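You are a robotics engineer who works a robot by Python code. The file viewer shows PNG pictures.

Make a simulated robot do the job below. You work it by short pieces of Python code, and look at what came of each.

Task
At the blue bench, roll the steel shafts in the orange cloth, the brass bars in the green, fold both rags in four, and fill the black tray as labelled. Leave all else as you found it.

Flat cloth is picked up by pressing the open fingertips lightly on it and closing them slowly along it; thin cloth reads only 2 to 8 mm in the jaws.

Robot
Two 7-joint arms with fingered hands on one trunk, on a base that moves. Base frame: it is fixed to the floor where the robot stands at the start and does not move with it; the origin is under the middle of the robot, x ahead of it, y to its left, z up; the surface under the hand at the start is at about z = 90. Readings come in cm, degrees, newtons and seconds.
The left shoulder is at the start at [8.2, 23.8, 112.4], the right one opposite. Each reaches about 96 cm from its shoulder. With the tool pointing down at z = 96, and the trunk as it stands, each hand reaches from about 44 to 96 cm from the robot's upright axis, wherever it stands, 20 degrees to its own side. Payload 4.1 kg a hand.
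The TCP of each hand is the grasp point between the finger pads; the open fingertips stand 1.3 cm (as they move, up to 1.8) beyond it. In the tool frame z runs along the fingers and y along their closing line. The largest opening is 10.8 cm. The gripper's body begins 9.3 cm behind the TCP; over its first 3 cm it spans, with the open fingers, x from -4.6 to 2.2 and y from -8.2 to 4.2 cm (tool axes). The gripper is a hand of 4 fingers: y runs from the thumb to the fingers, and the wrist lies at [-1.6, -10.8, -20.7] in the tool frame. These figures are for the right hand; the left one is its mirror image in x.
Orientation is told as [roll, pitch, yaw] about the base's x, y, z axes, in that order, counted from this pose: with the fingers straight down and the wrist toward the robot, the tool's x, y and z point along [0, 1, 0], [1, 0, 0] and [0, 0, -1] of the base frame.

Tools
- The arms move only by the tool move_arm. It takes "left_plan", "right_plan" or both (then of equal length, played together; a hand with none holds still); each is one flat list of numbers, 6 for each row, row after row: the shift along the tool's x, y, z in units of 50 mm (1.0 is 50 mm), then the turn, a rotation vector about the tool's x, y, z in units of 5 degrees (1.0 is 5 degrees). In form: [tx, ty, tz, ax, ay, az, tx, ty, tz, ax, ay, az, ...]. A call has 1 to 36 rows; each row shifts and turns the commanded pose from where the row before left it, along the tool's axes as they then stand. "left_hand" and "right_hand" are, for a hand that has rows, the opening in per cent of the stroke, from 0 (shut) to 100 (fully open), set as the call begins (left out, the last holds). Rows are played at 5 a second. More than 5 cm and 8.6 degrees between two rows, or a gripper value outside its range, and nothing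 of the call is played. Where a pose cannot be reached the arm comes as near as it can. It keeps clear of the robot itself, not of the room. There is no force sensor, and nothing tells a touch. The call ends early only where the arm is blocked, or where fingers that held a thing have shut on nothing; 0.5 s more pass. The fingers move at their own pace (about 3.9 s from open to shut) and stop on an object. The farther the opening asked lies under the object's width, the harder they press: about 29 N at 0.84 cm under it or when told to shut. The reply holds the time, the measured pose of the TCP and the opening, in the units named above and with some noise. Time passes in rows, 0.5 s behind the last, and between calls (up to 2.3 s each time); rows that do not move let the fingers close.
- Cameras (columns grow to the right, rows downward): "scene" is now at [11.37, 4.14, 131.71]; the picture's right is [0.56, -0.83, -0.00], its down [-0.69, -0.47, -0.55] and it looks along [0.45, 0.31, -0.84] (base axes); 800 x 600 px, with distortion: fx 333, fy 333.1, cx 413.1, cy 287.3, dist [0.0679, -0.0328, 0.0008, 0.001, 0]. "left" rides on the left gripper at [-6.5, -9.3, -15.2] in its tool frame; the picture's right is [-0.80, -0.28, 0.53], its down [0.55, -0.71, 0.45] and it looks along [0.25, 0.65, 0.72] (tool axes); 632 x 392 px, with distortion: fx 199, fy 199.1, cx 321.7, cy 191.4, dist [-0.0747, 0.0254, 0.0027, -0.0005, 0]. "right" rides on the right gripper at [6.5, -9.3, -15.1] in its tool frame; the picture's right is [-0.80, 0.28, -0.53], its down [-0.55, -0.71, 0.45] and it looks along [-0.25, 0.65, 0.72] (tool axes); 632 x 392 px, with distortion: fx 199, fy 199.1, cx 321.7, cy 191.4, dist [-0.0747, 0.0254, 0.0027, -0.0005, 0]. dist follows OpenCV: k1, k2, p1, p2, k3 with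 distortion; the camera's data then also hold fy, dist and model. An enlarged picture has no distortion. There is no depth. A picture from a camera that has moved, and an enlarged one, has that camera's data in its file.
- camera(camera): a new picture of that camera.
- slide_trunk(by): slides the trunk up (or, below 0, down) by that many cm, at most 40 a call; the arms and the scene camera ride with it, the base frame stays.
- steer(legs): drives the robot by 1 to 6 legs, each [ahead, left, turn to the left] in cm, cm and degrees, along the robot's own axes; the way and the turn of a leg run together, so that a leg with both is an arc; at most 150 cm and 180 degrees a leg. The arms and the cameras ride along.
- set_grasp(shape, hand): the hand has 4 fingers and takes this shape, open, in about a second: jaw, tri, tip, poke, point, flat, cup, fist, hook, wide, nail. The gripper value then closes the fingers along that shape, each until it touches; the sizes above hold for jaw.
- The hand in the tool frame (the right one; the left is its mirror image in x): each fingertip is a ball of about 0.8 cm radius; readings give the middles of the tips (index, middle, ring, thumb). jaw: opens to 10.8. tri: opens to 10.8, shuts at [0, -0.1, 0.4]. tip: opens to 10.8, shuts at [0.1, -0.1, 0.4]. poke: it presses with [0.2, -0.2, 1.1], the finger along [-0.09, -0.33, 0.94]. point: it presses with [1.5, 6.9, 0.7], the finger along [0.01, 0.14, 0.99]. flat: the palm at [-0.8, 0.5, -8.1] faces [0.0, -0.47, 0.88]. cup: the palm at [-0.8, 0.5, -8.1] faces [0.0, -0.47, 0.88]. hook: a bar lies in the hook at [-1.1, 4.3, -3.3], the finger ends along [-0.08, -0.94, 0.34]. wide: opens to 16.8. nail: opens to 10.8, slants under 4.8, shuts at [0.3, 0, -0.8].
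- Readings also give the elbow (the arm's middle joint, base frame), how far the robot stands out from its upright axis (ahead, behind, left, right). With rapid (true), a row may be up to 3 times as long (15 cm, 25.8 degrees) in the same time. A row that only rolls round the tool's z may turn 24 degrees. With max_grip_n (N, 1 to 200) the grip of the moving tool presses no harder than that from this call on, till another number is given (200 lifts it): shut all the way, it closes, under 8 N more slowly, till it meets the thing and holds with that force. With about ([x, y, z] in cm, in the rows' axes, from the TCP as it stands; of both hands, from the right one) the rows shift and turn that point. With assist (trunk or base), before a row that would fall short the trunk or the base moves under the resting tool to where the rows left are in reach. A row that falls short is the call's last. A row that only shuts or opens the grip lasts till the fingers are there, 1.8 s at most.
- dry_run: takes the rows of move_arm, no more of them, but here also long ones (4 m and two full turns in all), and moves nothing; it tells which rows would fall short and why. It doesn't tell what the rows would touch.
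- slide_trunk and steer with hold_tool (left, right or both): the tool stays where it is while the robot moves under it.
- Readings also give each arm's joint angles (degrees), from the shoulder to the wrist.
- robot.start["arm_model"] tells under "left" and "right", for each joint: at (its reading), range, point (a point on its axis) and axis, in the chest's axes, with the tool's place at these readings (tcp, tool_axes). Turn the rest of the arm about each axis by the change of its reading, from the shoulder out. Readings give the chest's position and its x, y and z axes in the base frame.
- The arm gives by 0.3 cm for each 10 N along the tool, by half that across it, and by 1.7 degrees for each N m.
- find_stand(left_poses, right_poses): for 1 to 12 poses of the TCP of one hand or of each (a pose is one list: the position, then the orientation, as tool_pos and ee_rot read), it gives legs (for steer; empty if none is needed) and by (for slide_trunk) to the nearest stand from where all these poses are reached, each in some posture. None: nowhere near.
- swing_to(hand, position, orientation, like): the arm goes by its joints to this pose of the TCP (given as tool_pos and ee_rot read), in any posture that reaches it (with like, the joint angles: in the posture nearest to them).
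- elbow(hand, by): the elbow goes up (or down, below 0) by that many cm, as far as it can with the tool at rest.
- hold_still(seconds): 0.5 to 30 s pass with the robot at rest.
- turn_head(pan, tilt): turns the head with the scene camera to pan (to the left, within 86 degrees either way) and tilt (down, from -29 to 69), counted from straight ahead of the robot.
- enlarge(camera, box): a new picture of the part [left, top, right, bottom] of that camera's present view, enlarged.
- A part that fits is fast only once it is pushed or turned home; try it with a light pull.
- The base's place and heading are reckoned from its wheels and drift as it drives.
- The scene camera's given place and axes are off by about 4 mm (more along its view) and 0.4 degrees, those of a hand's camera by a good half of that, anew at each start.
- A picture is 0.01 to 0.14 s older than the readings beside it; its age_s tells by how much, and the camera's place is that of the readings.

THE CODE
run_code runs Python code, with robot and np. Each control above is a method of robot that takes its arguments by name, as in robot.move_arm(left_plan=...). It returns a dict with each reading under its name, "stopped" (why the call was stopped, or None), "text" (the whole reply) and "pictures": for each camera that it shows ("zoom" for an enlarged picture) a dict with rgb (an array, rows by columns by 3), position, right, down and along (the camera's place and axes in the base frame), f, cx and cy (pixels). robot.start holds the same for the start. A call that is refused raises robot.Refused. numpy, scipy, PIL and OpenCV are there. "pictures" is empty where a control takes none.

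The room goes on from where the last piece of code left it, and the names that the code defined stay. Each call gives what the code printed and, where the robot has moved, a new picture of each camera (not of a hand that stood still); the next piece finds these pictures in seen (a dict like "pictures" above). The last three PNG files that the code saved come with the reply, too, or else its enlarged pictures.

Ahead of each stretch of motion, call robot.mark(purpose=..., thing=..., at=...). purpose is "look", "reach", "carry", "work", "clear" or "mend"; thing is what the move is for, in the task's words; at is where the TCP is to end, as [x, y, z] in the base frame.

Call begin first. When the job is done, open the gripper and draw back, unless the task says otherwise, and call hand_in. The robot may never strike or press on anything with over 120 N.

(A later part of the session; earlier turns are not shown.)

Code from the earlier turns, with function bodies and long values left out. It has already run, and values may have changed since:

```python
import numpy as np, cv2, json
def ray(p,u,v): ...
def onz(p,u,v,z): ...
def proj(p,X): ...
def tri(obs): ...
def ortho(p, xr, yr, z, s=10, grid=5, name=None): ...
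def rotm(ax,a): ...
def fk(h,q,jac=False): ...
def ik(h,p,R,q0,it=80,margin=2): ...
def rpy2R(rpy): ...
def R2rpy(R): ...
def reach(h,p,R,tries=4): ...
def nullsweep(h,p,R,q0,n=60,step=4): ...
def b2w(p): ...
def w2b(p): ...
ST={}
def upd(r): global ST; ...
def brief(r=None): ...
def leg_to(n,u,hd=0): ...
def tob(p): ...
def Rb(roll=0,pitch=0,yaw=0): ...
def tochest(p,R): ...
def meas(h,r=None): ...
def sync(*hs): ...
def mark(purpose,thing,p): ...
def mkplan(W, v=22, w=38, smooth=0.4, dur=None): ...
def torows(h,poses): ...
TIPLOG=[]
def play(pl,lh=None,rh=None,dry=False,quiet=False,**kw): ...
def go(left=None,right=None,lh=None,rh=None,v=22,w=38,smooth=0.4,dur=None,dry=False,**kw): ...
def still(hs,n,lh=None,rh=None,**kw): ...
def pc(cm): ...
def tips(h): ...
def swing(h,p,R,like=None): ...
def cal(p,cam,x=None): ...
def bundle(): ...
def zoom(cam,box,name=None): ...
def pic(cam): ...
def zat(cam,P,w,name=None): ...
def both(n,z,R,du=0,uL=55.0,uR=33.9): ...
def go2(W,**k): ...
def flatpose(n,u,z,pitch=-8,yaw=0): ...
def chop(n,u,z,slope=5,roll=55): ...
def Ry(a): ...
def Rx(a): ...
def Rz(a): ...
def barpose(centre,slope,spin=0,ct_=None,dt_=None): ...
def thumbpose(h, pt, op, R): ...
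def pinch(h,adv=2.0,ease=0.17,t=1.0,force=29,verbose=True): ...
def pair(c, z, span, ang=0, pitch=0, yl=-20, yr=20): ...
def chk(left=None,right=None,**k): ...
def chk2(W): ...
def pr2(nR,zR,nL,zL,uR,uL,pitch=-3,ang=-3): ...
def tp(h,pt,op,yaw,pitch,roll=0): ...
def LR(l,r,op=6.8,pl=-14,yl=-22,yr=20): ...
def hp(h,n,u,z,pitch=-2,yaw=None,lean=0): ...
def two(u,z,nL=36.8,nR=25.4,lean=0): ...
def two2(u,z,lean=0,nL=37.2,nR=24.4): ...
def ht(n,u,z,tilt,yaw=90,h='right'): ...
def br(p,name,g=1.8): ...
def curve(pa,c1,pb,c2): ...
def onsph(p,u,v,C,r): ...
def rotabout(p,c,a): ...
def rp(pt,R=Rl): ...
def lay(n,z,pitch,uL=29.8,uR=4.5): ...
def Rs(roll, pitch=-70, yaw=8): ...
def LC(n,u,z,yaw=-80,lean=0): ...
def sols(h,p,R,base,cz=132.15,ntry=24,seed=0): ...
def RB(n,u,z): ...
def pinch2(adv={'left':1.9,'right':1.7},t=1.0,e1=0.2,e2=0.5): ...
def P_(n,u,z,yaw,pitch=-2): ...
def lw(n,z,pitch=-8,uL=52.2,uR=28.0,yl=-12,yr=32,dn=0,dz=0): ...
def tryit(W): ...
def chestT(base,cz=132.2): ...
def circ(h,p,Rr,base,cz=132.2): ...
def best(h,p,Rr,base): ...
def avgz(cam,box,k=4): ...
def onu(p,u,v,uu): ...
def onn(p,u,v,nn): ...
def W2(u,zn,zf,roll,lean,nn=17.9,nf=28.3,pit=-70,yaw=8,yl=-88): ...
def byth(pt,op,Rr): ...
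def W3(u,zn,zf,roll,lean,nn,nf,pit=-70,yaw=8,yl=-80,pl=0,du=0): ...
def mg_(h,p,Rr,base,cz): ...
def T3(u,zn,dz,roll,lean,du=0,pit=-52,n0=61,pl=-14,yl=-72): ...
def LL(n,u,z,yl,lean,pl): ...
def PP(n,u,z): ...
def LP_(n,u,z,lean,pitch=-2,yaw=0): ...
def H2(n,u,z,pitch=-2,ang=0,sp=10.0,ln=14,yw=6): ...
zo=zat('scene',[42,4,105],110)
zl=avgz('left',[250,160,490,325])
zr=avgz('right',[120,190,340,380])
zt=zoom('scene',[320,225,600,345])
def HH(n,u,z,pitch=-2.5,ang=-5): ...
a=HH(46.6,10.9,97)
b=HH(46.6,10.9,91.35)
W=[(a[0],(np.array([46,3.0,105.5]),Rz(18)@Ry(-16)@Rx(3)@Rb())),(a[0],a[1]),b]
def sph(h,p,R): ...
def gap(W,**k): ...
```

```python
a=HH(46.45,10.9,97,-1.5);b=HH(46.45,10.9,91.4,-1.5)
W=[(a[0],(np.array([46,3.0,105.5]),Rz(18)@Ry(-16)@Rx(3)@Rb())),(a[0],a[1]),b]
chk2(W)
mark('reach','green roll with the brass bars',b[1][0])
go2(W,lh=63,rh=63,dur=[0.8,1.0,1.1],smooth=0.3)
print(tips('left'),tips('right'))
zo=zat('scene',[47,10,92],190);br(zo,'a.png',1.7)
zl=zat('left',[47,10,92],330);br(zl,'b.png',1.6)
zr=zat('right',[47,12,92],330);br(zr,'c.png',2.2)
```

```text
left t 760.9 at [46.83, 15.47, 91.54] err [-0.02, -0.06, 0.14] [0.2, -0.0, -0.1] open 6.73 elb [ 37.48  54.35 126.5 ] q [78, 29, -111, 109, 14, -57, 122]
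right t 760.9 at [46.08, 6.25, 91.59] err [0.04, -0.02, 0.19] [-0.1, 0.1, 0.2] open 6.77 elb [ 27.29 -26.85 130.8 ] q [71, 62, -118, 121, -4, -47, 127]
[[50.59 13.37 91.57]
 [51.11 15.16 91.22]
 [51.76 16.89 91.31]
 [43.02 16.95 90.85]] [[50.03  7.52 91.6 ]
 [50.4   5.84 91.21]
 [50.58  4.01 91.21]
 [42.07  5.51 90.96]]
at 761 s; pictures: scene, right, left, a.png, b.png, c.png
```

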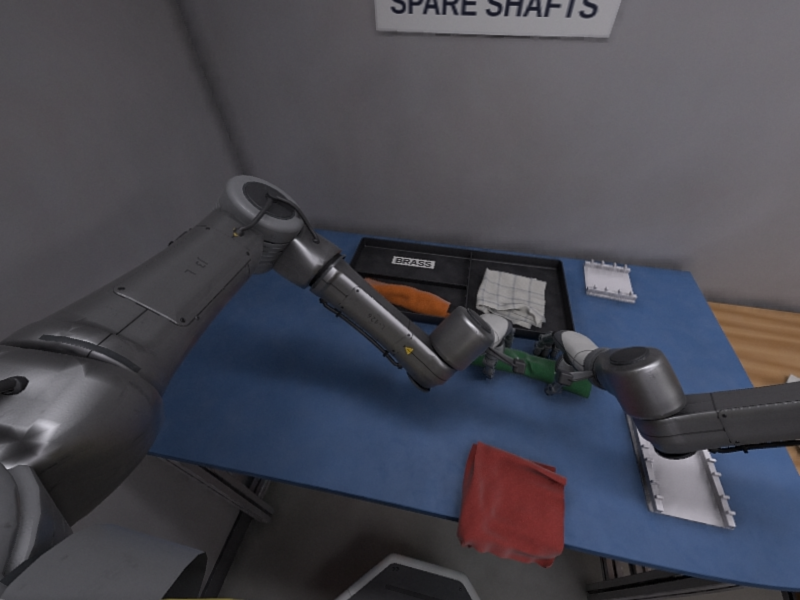

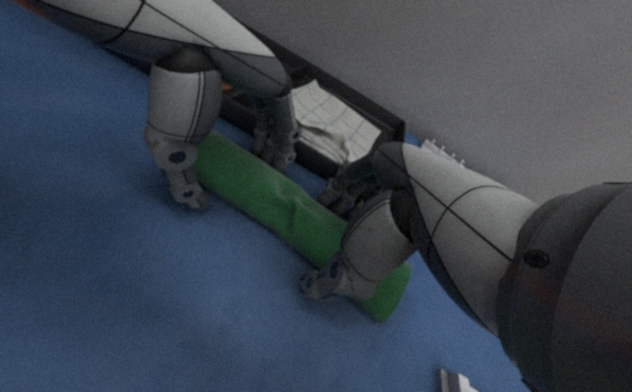

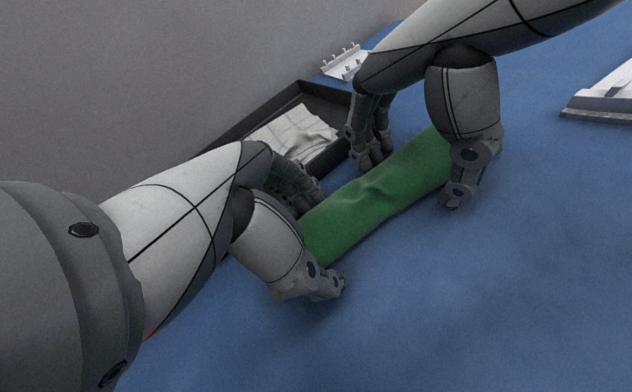

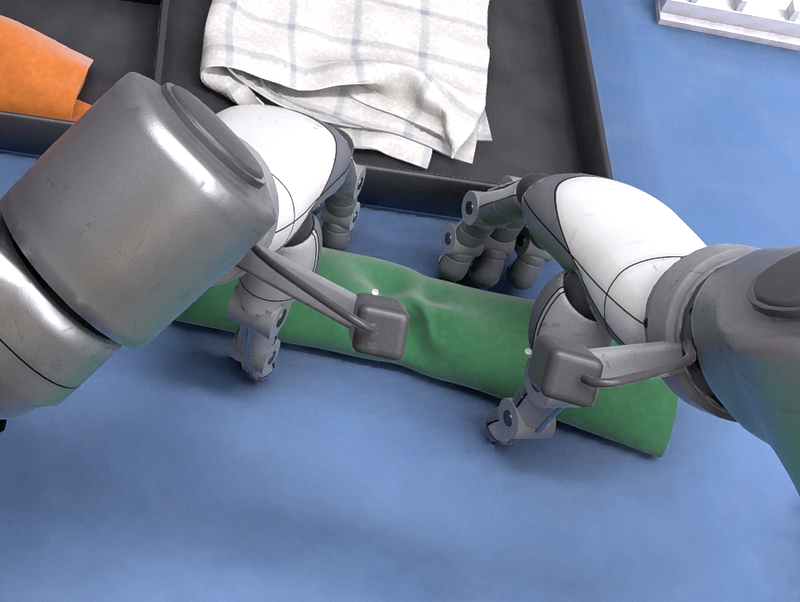

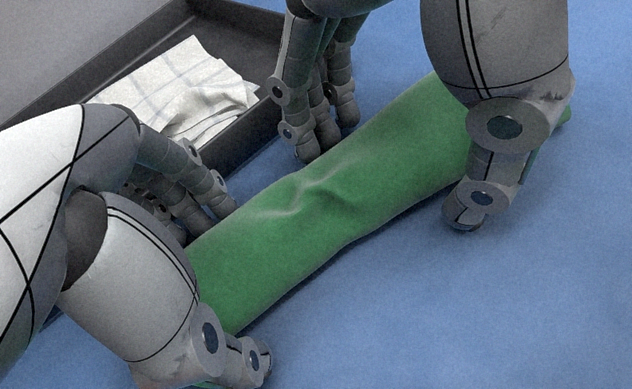

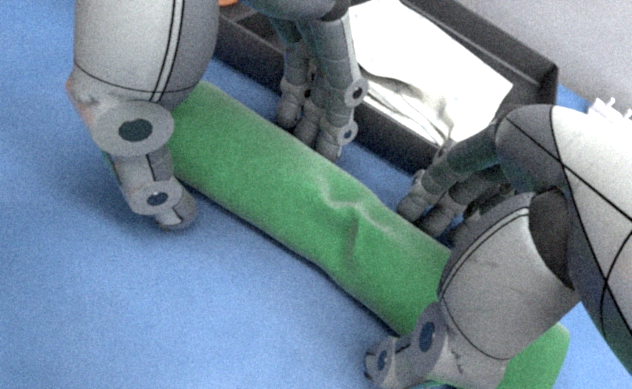

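```python
TC=np.array([[0.9,2.7,0.45],[-1,2.7,0.55],[-2.75,2.7,0.05],[-0.28,-2.8,0.3]])
for pt in(-1.5,0,1,2):
    w=HH(46.45,10.9,91.4,pt);print(pt,np.round((TC@w[1][1].T+w[1][0])[:,2],2))
c=HH(46.55,10.9,91.38,0.8)
chk2([c])
go2([c,c],lh=0,rh=0,dur=[0.5,1.0],smooth=0.2,max_grip_n=29)
def gp(h):
    t=np.array(ST[h+'_fingertips']);return np.round(t[:3,1]-t[3,1],2).tolist()
print(gp('left'),gp('right'),np.round(tips('left')[:,2],2),np.round(tips('right')[:,2],2))
mark('carry','green roll with the brass bars',[46.55,10.9,94])
go2([HH(46.55,10.9,93.6,0.8)],v=4,smooth=0.3)
print(gp('left'),gp('right'))
zl=zat('left',[47,10,93],330);br(zl,'b.png',1.6)
```

```text
-1.5 [91.3  90.84 91.   90.87]
0 [91.24 90.77 90.92 90.94]
1 [91.19 90.72 90.86 90.99]
2 [91.15 90.67 90.81 91.04]
left t 763.2 at [47.13, 15.46, 91.51] err [0.18, -0.07, 0.13] [-0.0, -0.3, -0.0] open 3.94 elb [ 37.6   54.41 126.9 ] q [78, 29, -111, 109, 17, -55, 121]
right t 763.2 at [46.31, 6.27, 91.55] err [0.16, -0.0, 0.17] [-0.2, -0.3, 0.3] open 3.91 elb [ 27.57 -26.62 131.4 ] q [73, 62, -119, 121, -1, -45, 126]
[6.16, 5.68, 4.77] [6.06, 5.6, 5.38] [91.4  90.88 90.94 91.06] [91.32 90.97 90.99 91.12]
left t 764.8 at [46.99, 15.47, 93.52] err [0.03, -0.07, -0.08] [-0.1, 0.0, -0.1] open 1.19 elb [ 37.85  54.54 128.8 ] q [81, 30, -111, 111, 19, -56, 122]
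right t 764.8 at [46.26, 6.19, 93.58] err [0.12, -0.07, -0.02] [-0.0, -0.3, 0.1] open 0.95 elb [ 27.23 -27.04 132.9 ] q [75, 64, -119, 124, 1, -46, 125]
[1.46, 1.41, 1.42] [1.42, 2.16, 2.01]
at 765 s; pictures: scene, right, left, b.png
```

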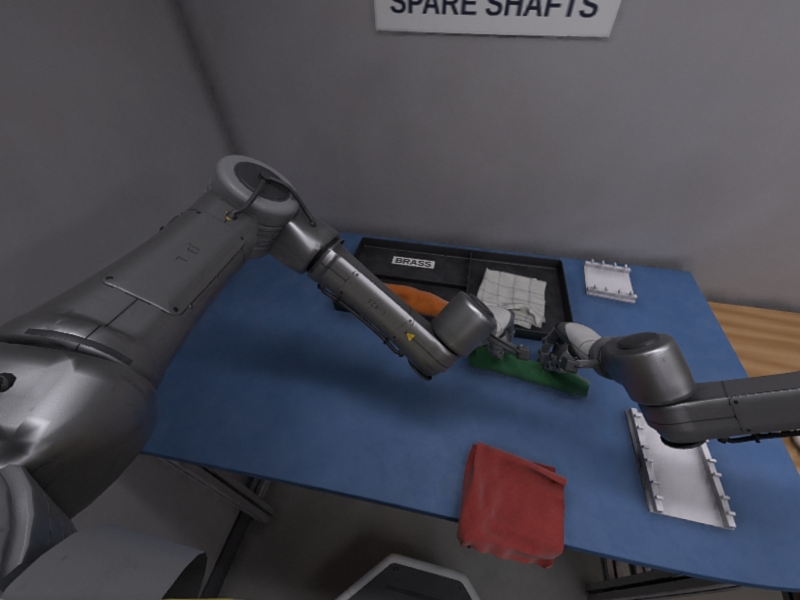

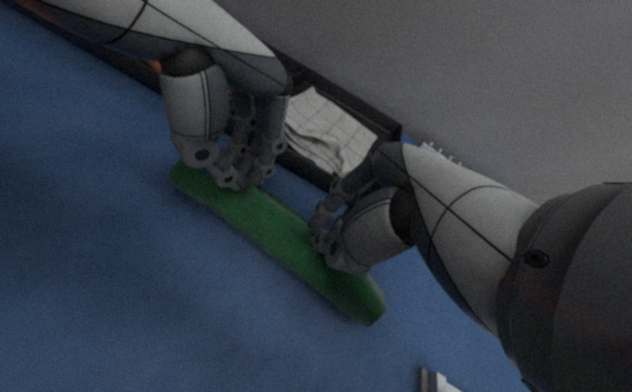

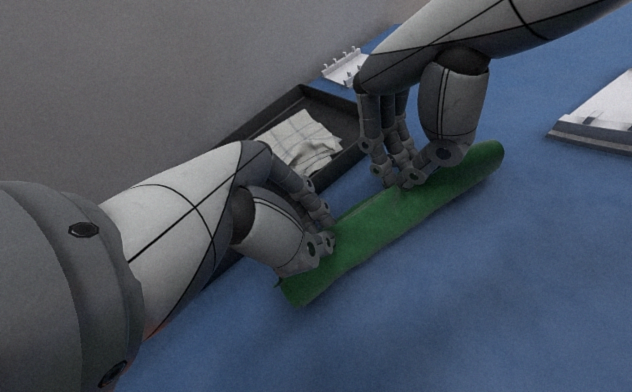

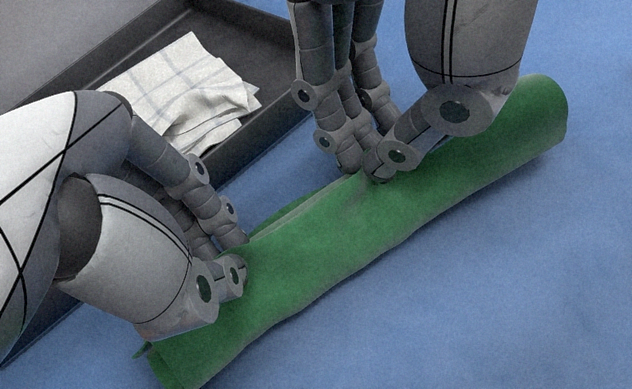

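```python
zo=zat('scene',[47,10,92],170);br(zo,'a.png',1.7)
zl=avgz('left',[260,130,520,320]);br(zl,'b.png',1.7)
zr=avgz('right',[150,140,410,335]);br(zr,'c.png',2.3)
print([(t[0],t[2],np.round(np.array(t[3])[:3,1]-t[3][3][1],1).tolist(),np.array(t[3])[:,2].tolist()) for t in TIPLOG if t[1]=='jaw' and 3.2<np.array(t[3])[0,1]-t[3][3][1]<7.5 and t[2]<np.array(t[3])[0,1]-t[3][3][1]-2.0][:40])
```

```text
[('left', 1.12, [3.8, 3.4, 3.5], [0.49, 0.35, 0.06, 0.36]), ('left', 2.62, [6.1, 6.2, 6.2], [0.63, 0.62, -0.06, 0.3]), ('left', 2.82, [5.4, 5.5, 5.5], [0.51, 0.53, 0.03, 0.33]), ('left', 2.41, [5.5, 5.5, 5.5], [0.52, 0.64, -0.02, 0.27]), ('left', 3.94, [6.2, 5.7, 4.8], [0.38, 0.5, 0.06, 0.29]), ('right', 3.91, [6.1, 5.6, 5.4], [0.47, 0.46, 0.1, 0.27])]
at 767 s; pictures: a.png, b.png, c.png
```

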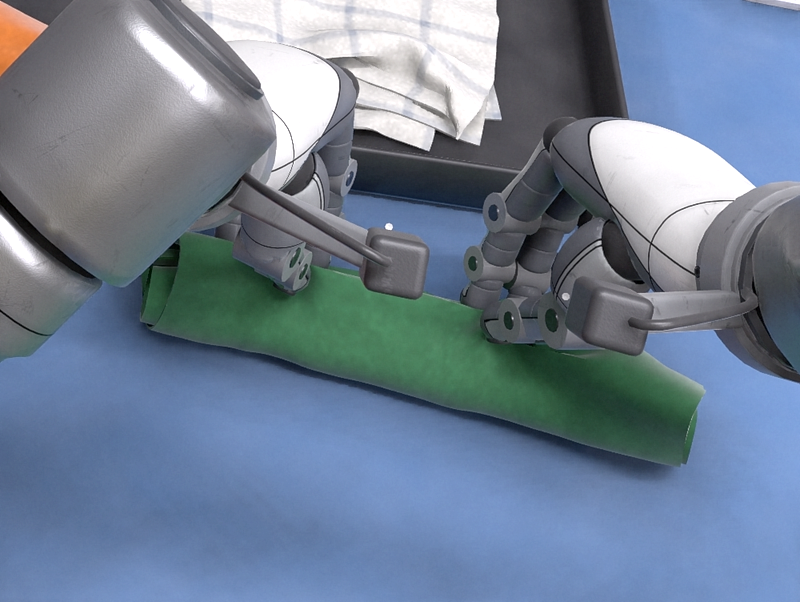

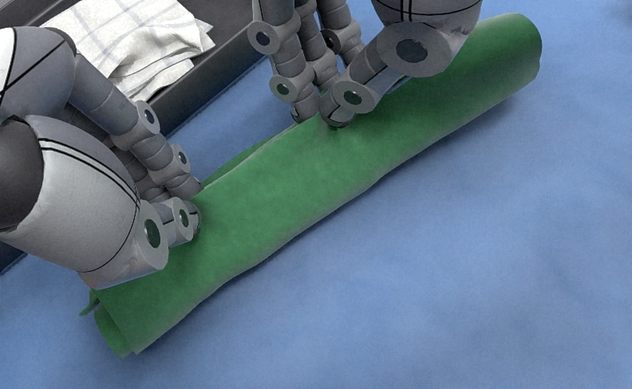

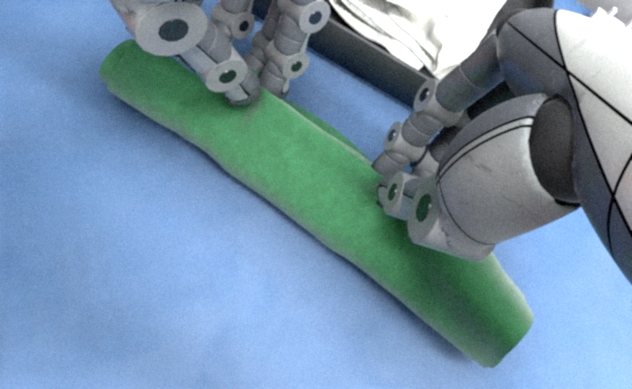

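```python
print('near S',[onz(zo,*q,90.7).round(1)[:2].tolist() for q in[(155,331),(255,352),(310,369),(370,387),(480,414),(560,438),(682,465)]])
print('near L',[onz(zl,*q,90.7).round(1)[:2].tolist() for q in[(140,352),(215,292),(270,258),(365,193),(440,141),(535,78)]])
print('near R',[onz(zr,*q,90.7).round(1)[:2].tolist() for q in[(110,92),(205,152),(260,197),(345,258),(420,318),(485,364)]])
print('far',[onz(zl,*q,91.6).round(1)[:2].tolist() for q in[(215,183),(260,152),(290,130)]],[onz(zr,*q,91.6).round(1)[:2].tolist() for q in[(285,103),(330,135),(372,165)]])
print('flap',[onz(zl,*q,90).round(1)[:2].tolist() for q in[(215,172),(240,152)]],[onz(zr,*q,90).round(1)[:2].tolist() for q in[(310,110),(340,131)]])
print('ends',tri([(zo,682,465),(zl,535,78),(zr,490,366)]),tri([(zo,152,330),(zl,137,354)]))
```

```text
near S [[44.0, 20.7], [43.8, 16.3], [43.5, 13.9], [43.1, 11.3], [42.8, 6.7], [42.3, 3.4], [42.1, -1.5]]
near L [[44.0, 21.0], [43.9, 16.6], [43.4, 13.5], [42.8, 8.1], [42.4, 3.7], [41.7, -1.8]]
near R [[44.0, 21.0], [43.8, 15.4], [43.3, 11.9], [42.8, 6.8], [42.2, 2.2], [41.9, -1.5]]
far [[48.0, 13.1], [47.7, 10.2], [47.5, 8.2]] [[48.1, 13.8], [47.8, 10.7], [47.6, 7.9]]
flap [[49.6, 12.5], [49.5, 10.6]] [[49.7, 12.8], [49.5, 10.5]]
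ends (array([41.6 , -1.23, 91.44]), [0.05, 0.12, 0.12]) (array([43.69, 20.92, 91.39]), [0.08, 0.08])
at 767 s; pictures: none, as the robot has not moved
```

```python
a=HH(45.8,10.9,93.6,0.8,-6);c=HH(45.8,10.9,91.33,0.8,-6)
chk2([a,c])
mark('mend','green roll with the brass bars',c[1][0])
go2([a,c],lh=62,rh=62,dur=[2.1,0.7],smooth=0.2)
go2([c],lh=0,rh=0,dur=[2.6],smooth=0.2,max_grip_n=29)
print(gp('left'),gp('right'),np.round(tips('left')[:,2],2),np.round(tips('right')[:,2],2))
zl=avgz('left',[260,130,520,320],2);br(zl,'b.png',1.7)
zr=avgz('right',[150,140,410,335],2);br(zr,'c.png',2.3)
```

```text
left t 770.9 at [46.28, 15.45, 91.38] err [-0.01, -0.08, 0.05] [0.1, -0.0, -0.1] open 6.53 elb [ 37.54  54.54 126.7 ] q [78, 29, -111, 110, 16, -55, 121]
right t 770.9 at [45.29, 6.25, 91.4] err [-0.03, -0.02, 0.07] [0.1, -0.1, 0.1] open 6.6 elb [ 27.38 -26.88 131.  ] q [72, 62, -119, 122, -2, -47, 127]
left t 776.8 at [46.31, 15.48, 91.5] err [0.02, -0.04, 0.17] [0.1, -0.2, 0.5] open 3.06 elb [ 37.51  54.44 126.7 ] q [78, 29, -111, 110, 17, -56, 121]
right t 776.8 at [45.49, 6.25, 91.65] err [0.18, -0.03, 0.32] [0.2, -0.5, -1.0] open 2.52 elb [ 27.29 -26.85 131.  ] q [72, 62, -118, 122, -2, -48, 128]
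[5.63, 5.42, 4.68] [5.68, 5.29, 4.95] [91.43 90.91 91.05 91.02] [91.46 90.93 91.1  91.16]
at 778 s; pictures: scene, right, left, b.png, c.png
```

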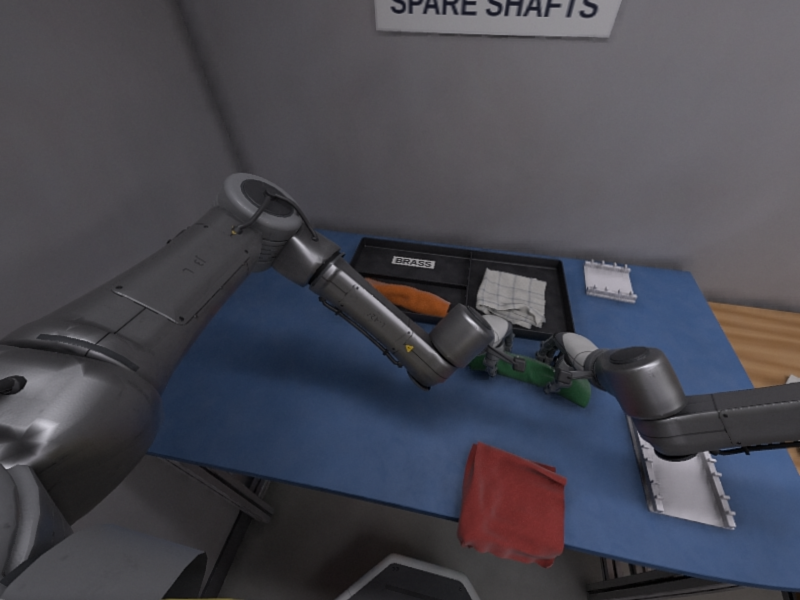

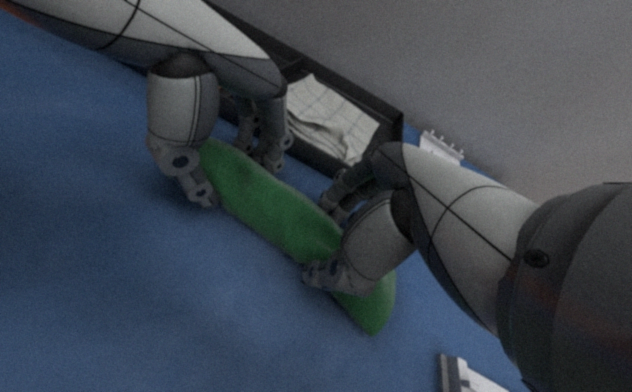

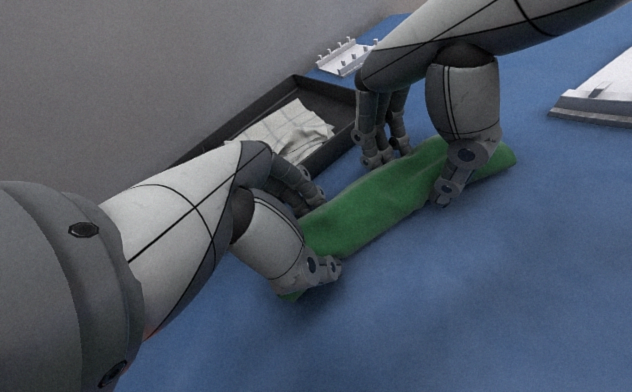

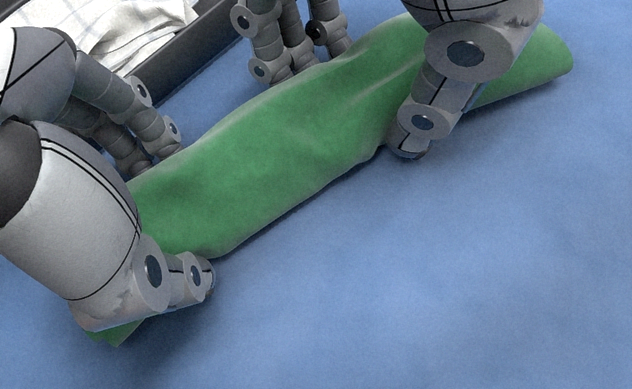

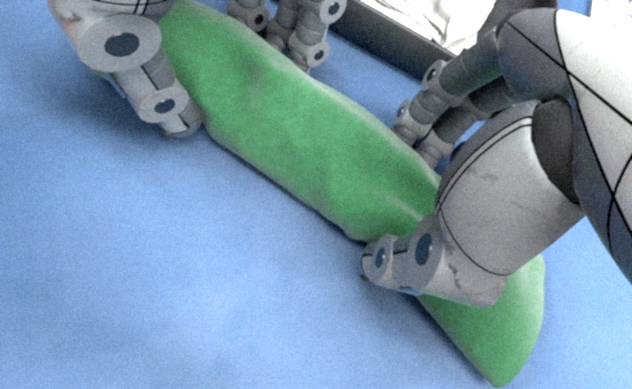

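```python
mark('carry','green roll with the brass bars',[45.8,6.3,93.4])
go2([HH(45.8,10.9,92.0,0.8,-6),HH(45.8,10.9,93.4,0.8,-6)],v=[1.5,3],smooth=0.3)
print(gp('left'),gp('right'))
zl=avgz('left',[260,130,520,320],1);br(zl,'b.png',1.7)
zr=avgz('right',[150,140,410,335],1);br(zr,'c.png',2.3)
```

```text
left t 781.1 at [46.27, 15.52, 93.45] err [-0.02, -0.01, 0.05] [0.0, -0.0, -0.1] open 1.09 elb [ 37.79  54.67 128.6 ] q [80, 30, -111, 112, 18, -56, 121]
right t 781.1 at [45.33, 6.24, 93.53] err [0.02, -0.04, 0.13] [0.1, -0.2, 0.1] open 0.99 elb [ 27.35 -26.97 133.  ] q [75, 64, -120, 125, 0, -47, 127]
[1.55, 1.65, 1.29] [2.37, 2.86, 2.95]
at 782 s; pictures: scene, right, left, b.png, c.png
```

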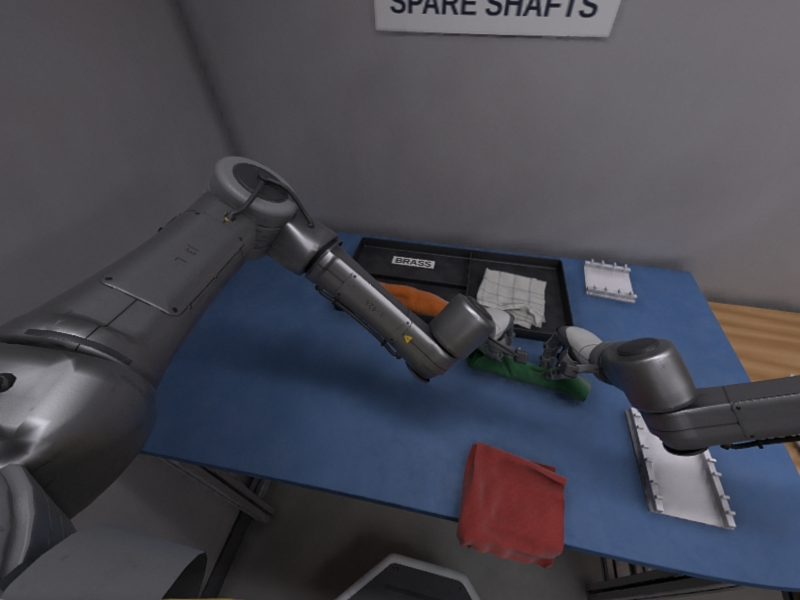

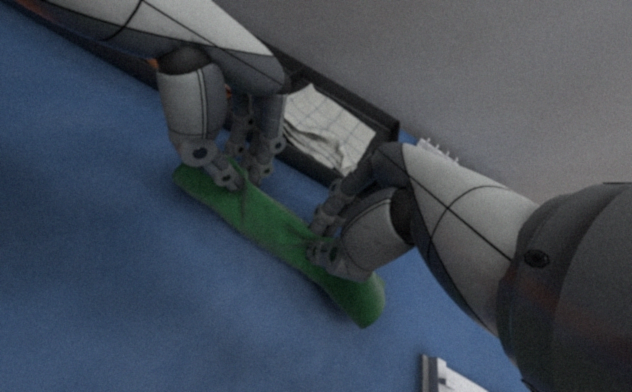

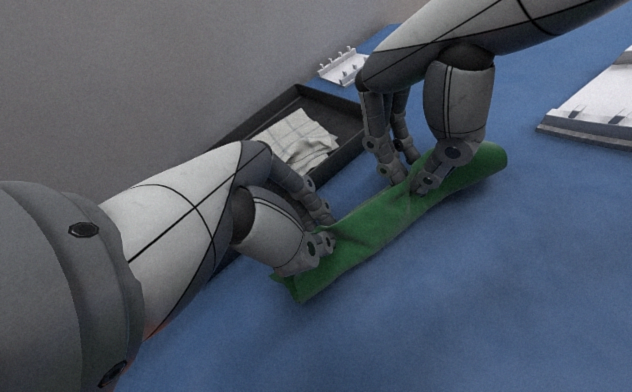

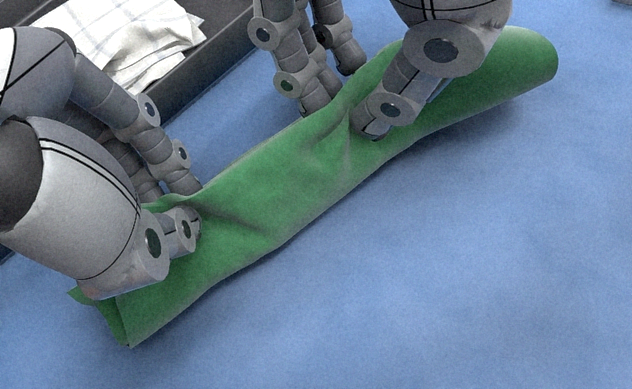

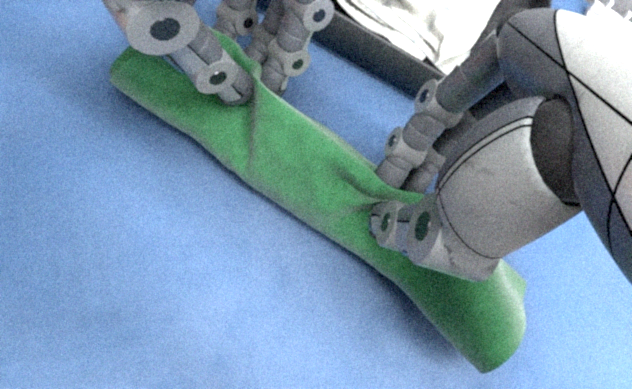

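```python
upd(robot.hold_still(seconds=0.5));print(gp('left'),gp('right'),ST['left_opening'],ST['right_opening'],meas('left')[0],meas('right')[0])
zo=zat('scene',[46,10,92],170);br(zo,'a.png',1.7)
zl=avgz('left',[260,130,520,320],4);br(zl,'b.png',1.7)
zr=avgz('right',[150,140,410,335],5);br(zr,'c.png',2.3)
```

```text
[1.24, 0.76, 0.39] [1.52, 1.98, 1.75] 0.0 0.0 [46.35 15.53 93.66] [45.45  6.36 93.66]
at 784 s; pictures: scene, right, left, a.png, b.png, c.png
```

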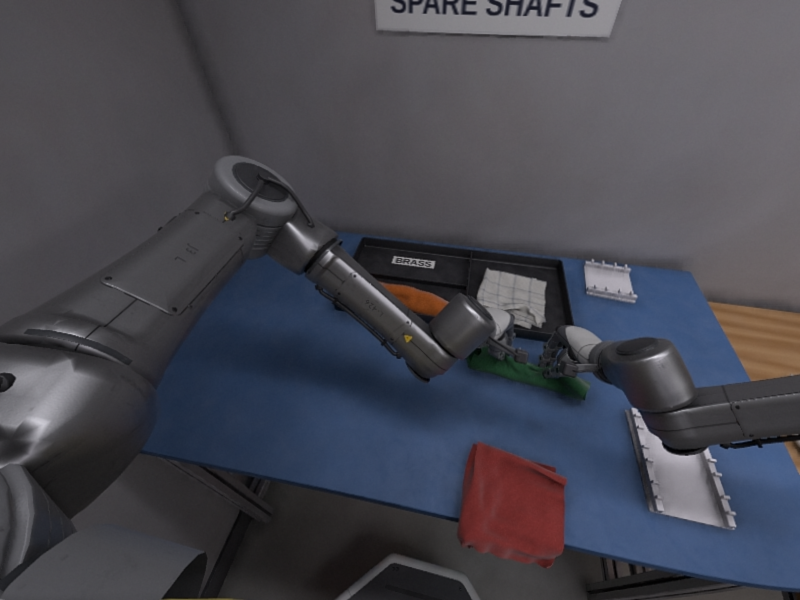

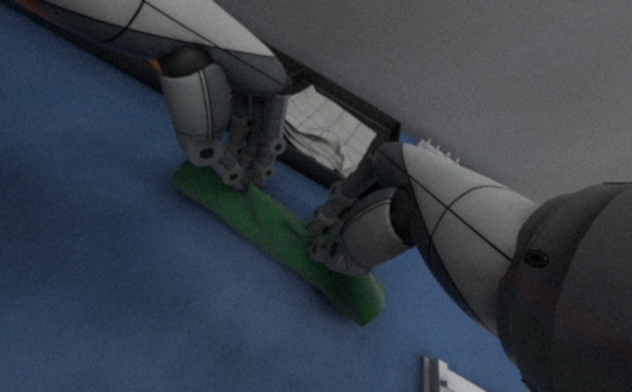

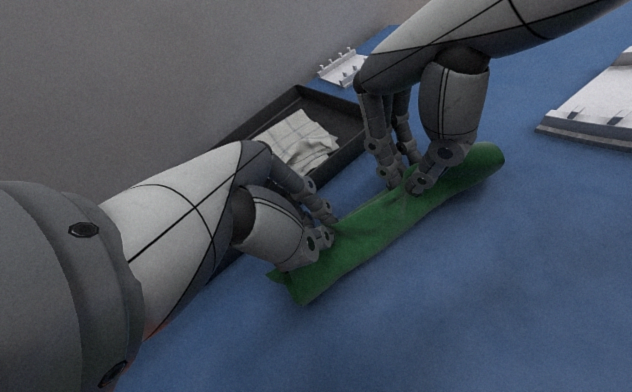

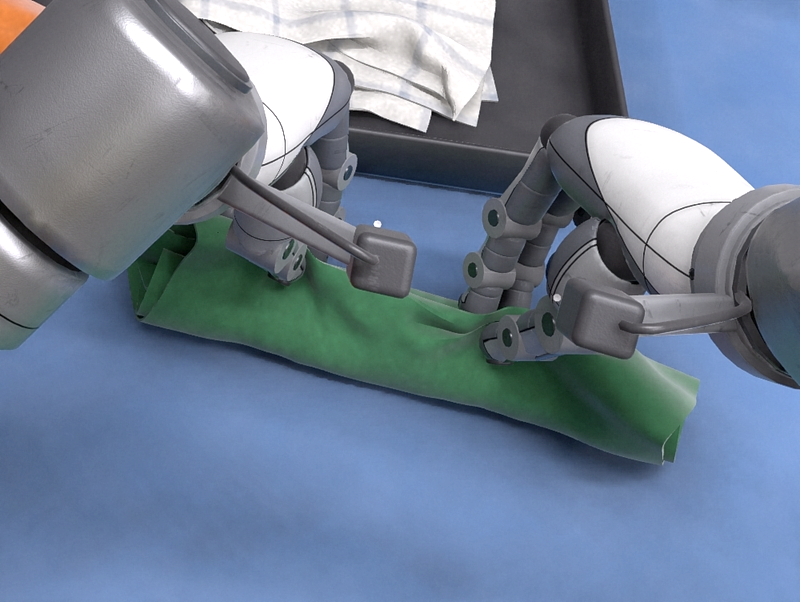

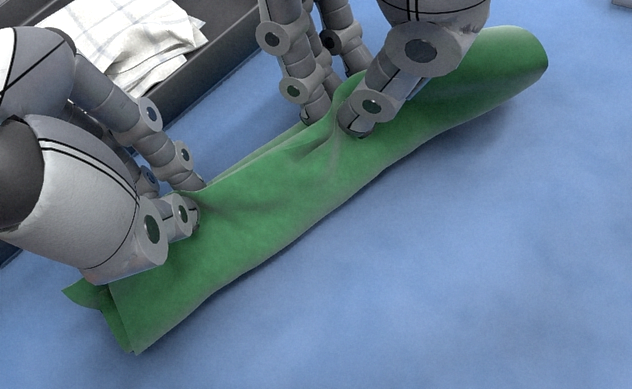

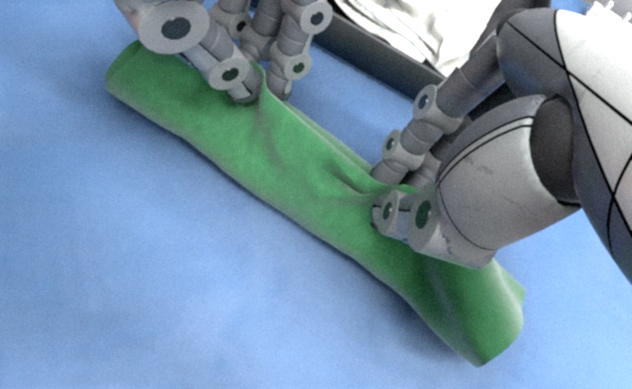

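```python
def HL(n,u,z,pitch=0,ang=-6,ln=4,yw=8,tilt=0): return np.array([n,u,z],float),Rz(ang)@Ry(pitch)@Rx(-ln+tilt)@Rz(-yw)@Rb()
def HR(n,u,z,pitch=0,ang=-6,ln=17,yw=11,tilt=0): return np.array([n,u,z],float),Rz(ang)@Ry(pitch)@Rx(ln+tilt)@Rz(yw)@Rb()
print('R end',tri([(zo,663,464),(zr,480,364),(zl,546,70)]),tri([(zo,698,380),(zr,524,292)]))
print('near',[onz(zo,*q,90.7).round(1)[:2].tolist() for q in[(145,324),(255,347),(320,370),(400,391),(480,408),(540,423),(600,448),(660,464)]])
print('far',[onz(zl,*q,91.3).round(1)[:2].tolist() for q in[(215,178),(260,150),(295,127)]],[onz(zr,*q,91.3).round(1)[:2].tolist() for q in[(295,108),(335,137),(368,164)]])
W=[(HL(46.1,15.0,94.2,ln=10),HR(45.3,5.5,94.4,ln=12)),(HL(45.9,13.0,94.2),HR(44.7,0.6,95)),(HL(45.8,12.6,91.35),HR(44.7,0.5,91.75))]
tryit(W);print(gap(W))
for k,s in((0,-1),(1,1)): print(np.round((TC*[s,1,1])@W[-1][k][1].T+W[-1][k][0],2).tolist())
```

```text
R end (array([40.11,  0.05, 92.83]), [0.18, 0.14, 0.15]) (array([44.78, -2.3 , 91.63]), [0.07, 0.07])
near [[43.4, 20.9], [43.2, 16.1], [42.6, 13.3], [42.3, 9.9], [42.2, 6.6], [42.0, 4.1], [41.3, 1.7], [41.1, -0.6]]
far [[47.7, 13.0], [47.2, 10.2], [46.9, 7.9]] [[47.7, 13.3], [47.4, 10.5], [46.9, 8.1]]
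ok
[2.2 2.8 3.7 4.1 4.1]
[[48.2, 11.05, 90.99], [48.66, 12.88, 90.76], [49.08, 14.61, 91.14], [43.15, 13.53, 91.0]]
[[47.32, 1.7, 91.73], [47.5, -0.08, 91.09], [47.64, -1.89, 91.06], [41.95, 0.1, 91.23]]
at 784 s; pictures: scene
```

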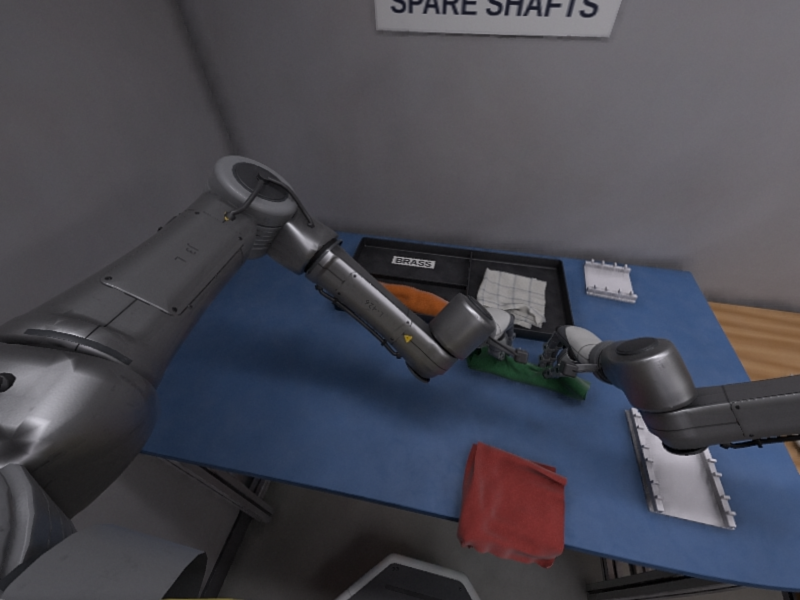

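```python
W=[(HL(46.0,15.3,93.9,ln=10.5,yw=10.5),HR(45.1,6.0,94.0,ln=12)),(HL(45.3,13.0,94.2),HR(44.0,1.3,95)),(HL(45.2,12.7,91.45),HR(43.9,1.1,91.7))]
chk2(W);print(gap(W))
mark('mend','green roll with the brass bars',W[-1][1][0])
go2(W,lh=67,rh=70,dur=[1.9,0.9,0.8],smooth=0.3)
print(np.round(tips('left'),1).tolist(),np.round(tips('right'),1).tolist())
zo=zat('scene',[46,8,92],190);br(zo,'a.png',1.7)
zl=avgz('left',[240,110,520,340],2);br(zl,'b.png',1.7)
zr=avgz('right',[140,110,410,340],3);br(zr,'c.png',2.3)
```

```text
[2.4 2.9 3.4 3.6 3.6]
left t 789.1 at [45.13, 12.69, 91.45] err [-0.07, -0.01, -0.0] [-0.1, 0.1, 0.2] open 7.45 elb [ 38.43  48.38 128.1 ] q [82, 21, -112, 109, 26, -65, 122]
right t 789.1 at [43.93, 1.05, 91.75] err [0.03, -0.05, 0.05] [-0.0, -0.0, -0.0] open 7.48 elb [ 21.45 -31.72 131.1 ] q [64, 72, -115, 121, -14, -36, 132]
[[49.2, 10.7, 91.1], [49.5, 12.5, 91.0], [50.2, 14.4, 91.2], [41.0, 14.2, 91.1]] [[48.4, 2.4, 91.9], [48.7, 0.5, 91.4], [48.7, -1.2, 91.2], [39.5, 0.3, 91.1]]
at 789 s; pictures: scene, right, left, a.png, b.png, c.png
```

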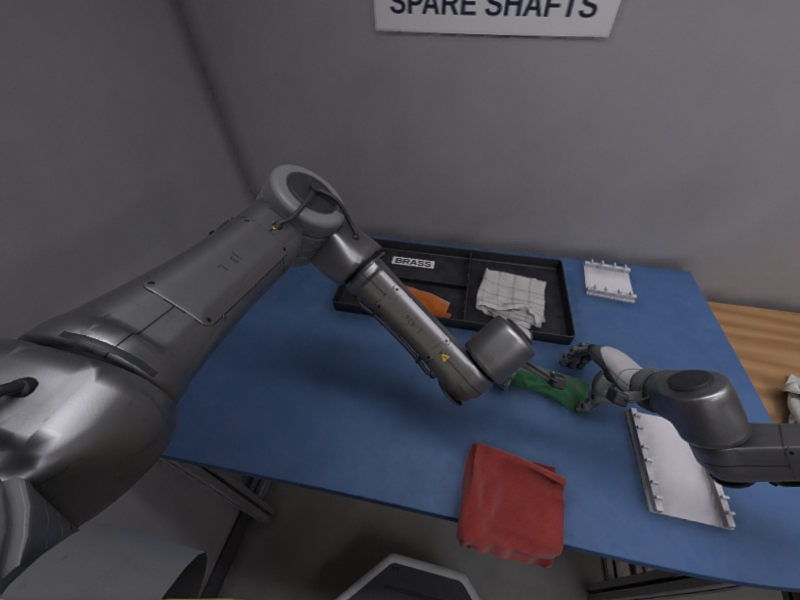

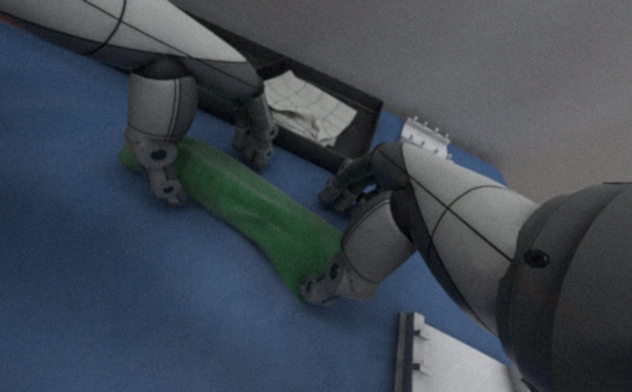

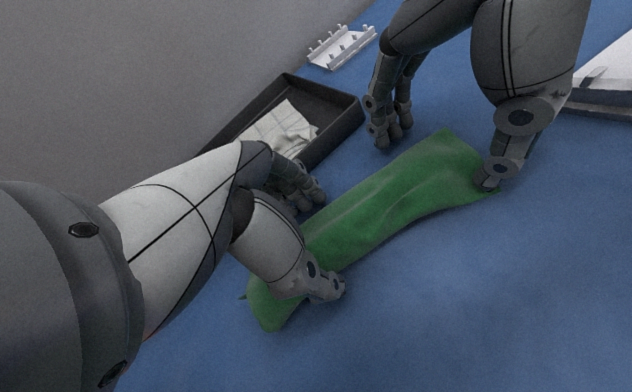

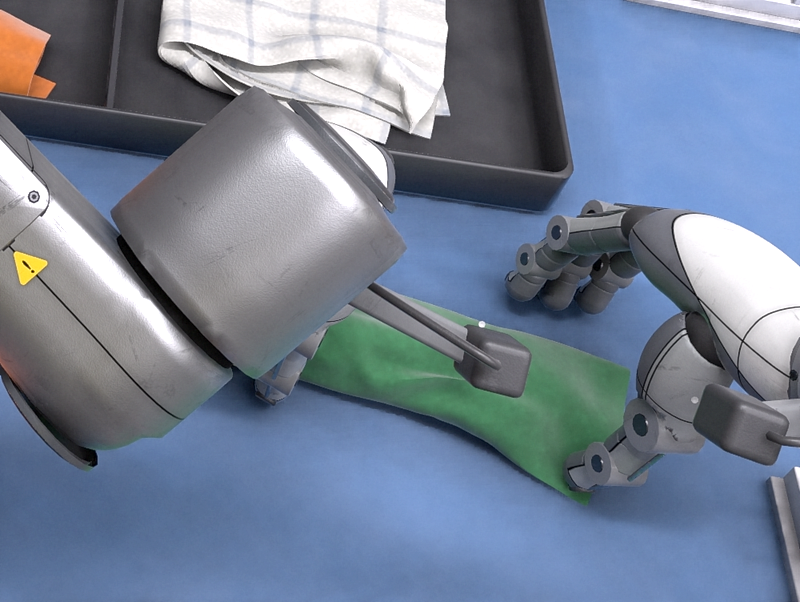

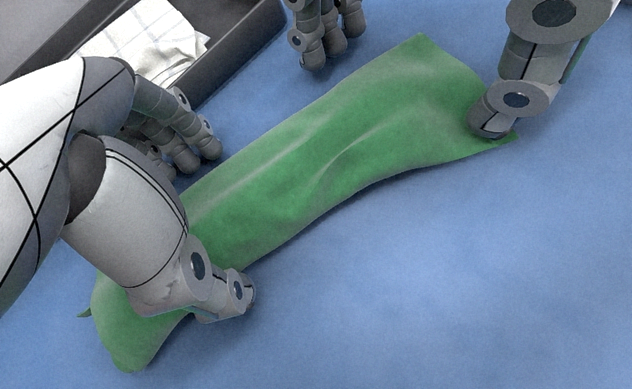

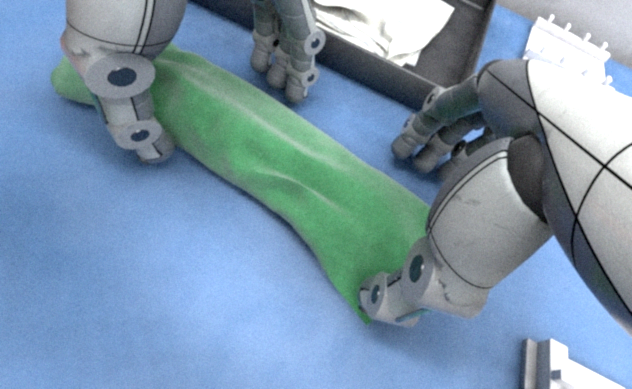

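```python
WR=[HR(43.4,1.2,93.2),HR(42.8,1.4,92.8),HR(42.8,1.4,91.8)]
chk(right=WR)
go(right=WR,rh=84,dur=[0.45,0.4,0.4],smooth=0.2)
print(np.round(tips('right'),1).tolist())
go(right=[HR(43.7,1.3,91.55),HR(43.7,1.3,91.6)],rh=0,dur=[3.0,1.0],smooth=0.2,max_grip_n=29)
print(gp('right'),ST['right_opening'])
mark('carry','green roll with the brass bars',[43.7,1.5,95])
go(right=[HR(43.8,1.6,95.0)],v=3,smooth=0.3)
print(gp('right'),ST['right_opening'])
zo=zat('scene',[46,8,92],190);br(zo,'a.png',1.7)
zl=avgz('left',[240,90,520,340],2);br(zl,'b.png',1.7)
zr=avgz('right',[140,110,410,340],3);br(zr,'c.png',2.3)
```

```text
right t 791.9 at [42.77, 1.46, 91.78] err [-0.03, 0.06, -0.02] [0.0, -0.1, 0.1] open 8.98 elb [ 21.08 -31.92 130.7 ] q [63, 72, -114, 123, -14, -38, 131]
[[47.9, 2.8, 91.9], [48.1, 1.0, 91.4], [48.4, -0.7, 91.3], [37.6, 0.6, 91.1]]
right t 800.2 at [43.56, 1.33, 91.75] err [-0.14, 0.03, 0.15] [0.1, 0.2, 0.1] open 0.0 elb [ 21.58 -31.65 131.  ] q [64, 72, -115, 121, -14, -37, 132]
[1.37, 1.3, 1.18] 0.0
right t 802.3 at [43.8, 1.67, 94.88] err [-0.0, 0.07, -0.12] [-0.1, -0.1, -0.0] open 0.0 elb [ 21.3  -31.88 133.2 ] q [68, 74, -115, 126, -10, -38, 129]
[1.39, 1.3, 1.09] 0.0
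at 802 s; pictures: scene, right, a.png, b.png, c.png
```

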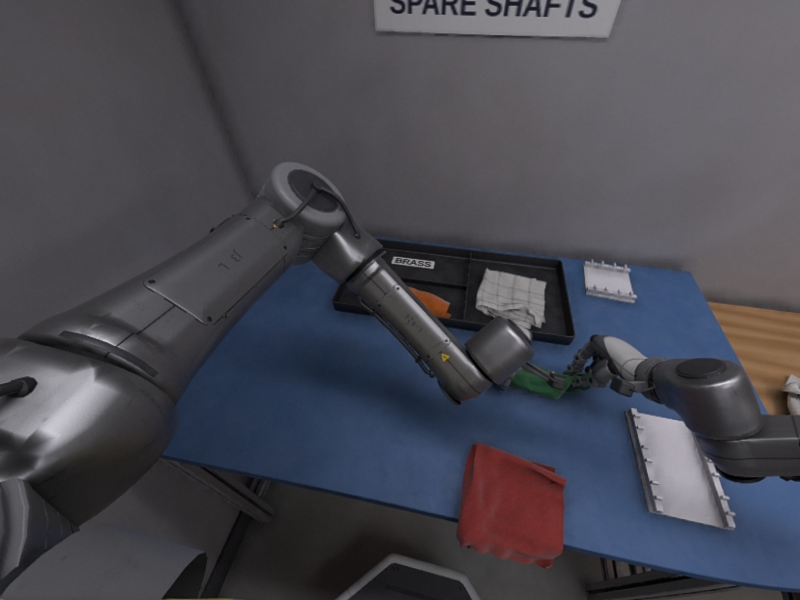

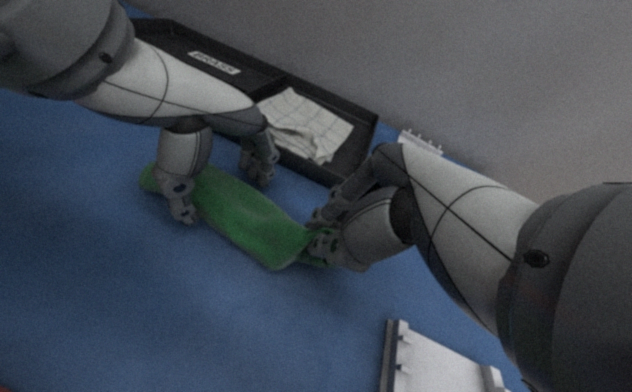

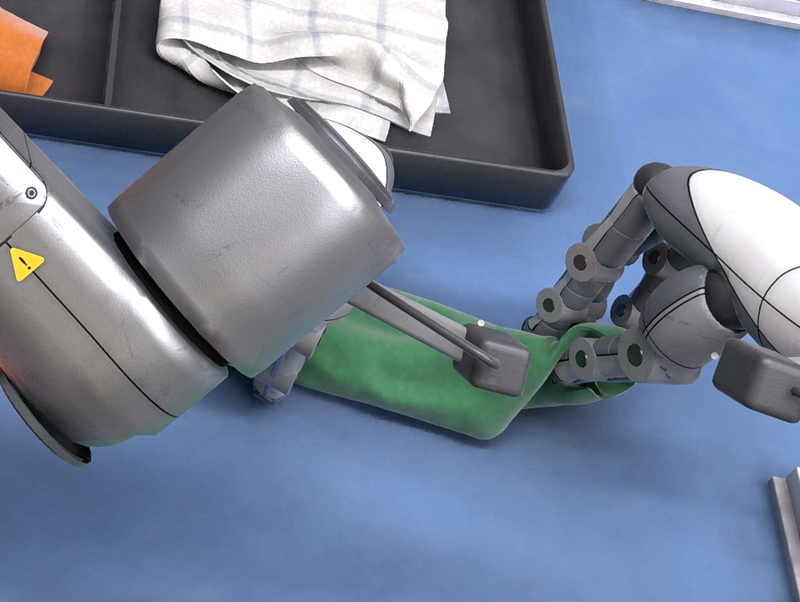

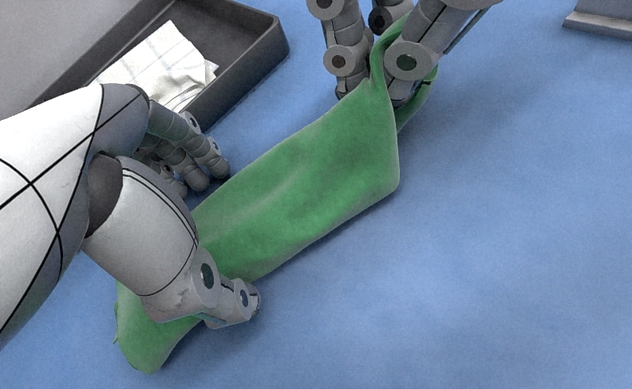

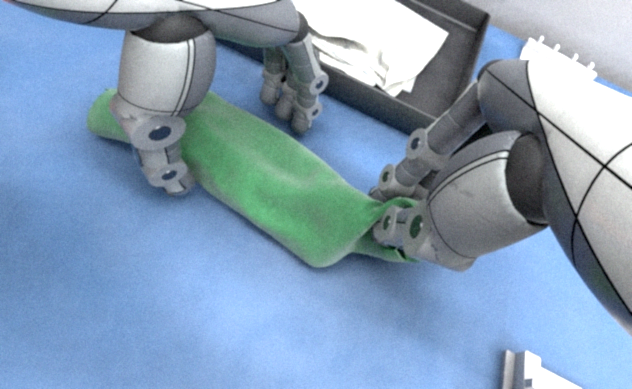

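```python
print('bar end',tri([(zo,490,436),(zl,397,187),(zr,320,264)]))
print('far side',tri([(zl,327,112),(zr,345,183)]))
curve(zo,[(400,414),(330,393)],zl,[(397,192),(330,232),(262,277),(235,279)])
print('near',[onz(zl,*q,91.2).round(1)[:2].tolist() for q in[(150,373),(190,325),(262,277),(330,232)]],'far',[onz(zr,*q,92).round(1)[:2].tolist() for q in[(215,95),(260,118),(300,148),(345,183)]])
```

```text
bar end (array([40.35,  4.25, 90.63]), [0.15, 0.22, 0.09])
far side (array([43.36,  4.94, 95.24]), [0.01, 0.01])
(400, 414) [336. 228.] [40.5  8.2 90.9] [0.0, 0.0]
(330, 393) [287. 261.] [41.1 11.4 90.7] [0.01, 0.01]
near [[41.2, 21.0], [41.7, 17.8], [41.1, 12.9], [40.5, 8.6]] far [[47.1, 16.8], [47.1, 13.1], [46.3, 9.3], [45.4, 5.3]]
at 802 s; pictures: none, as the robot has not moved
```

```python
WR=[HR(45.2,1.8,97.0)];WL=[HL(44.7,12.7,91.42)]
chk(left=WL,right=WR)
go(left=WL,right=WR,v=3,smooth=0.3)
print(gp('right'),ST['right_opening'])
zo=zat('scene',[46,8,92],190);br(zo,'a.png',1.7)
zl=avgz('left',[240,60,520,340],2);br(zl,'b.png',1.7)
zr=avgz('right',[140,110,410,340],3);br(zr,'c.png',2.3)
```

```text
left t 804.0 at [44.71, 12.69, 91.41] err [0.01, -0.01, -0.01] [-0.1, 0.1, 0.2] open 7.45 elb [ 38.56  48.13 128.3 ] q [83, 21, -112, 110, 26, -65, 123]
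right t 804.0 at [45.28, 1.87, 96.89] err [0.08, 0.07, -0.11] [-0.1, -0.1, -0.0] open 0.0 elb [ 21.83 -31.52 135.1 ] q [74, 75, -117, 126, -5, -37, 128]
[1.39, 1.3, 1.09] 0.0
at 804 s; pictures: scene, right, left, a.png, b.png, c.png
```

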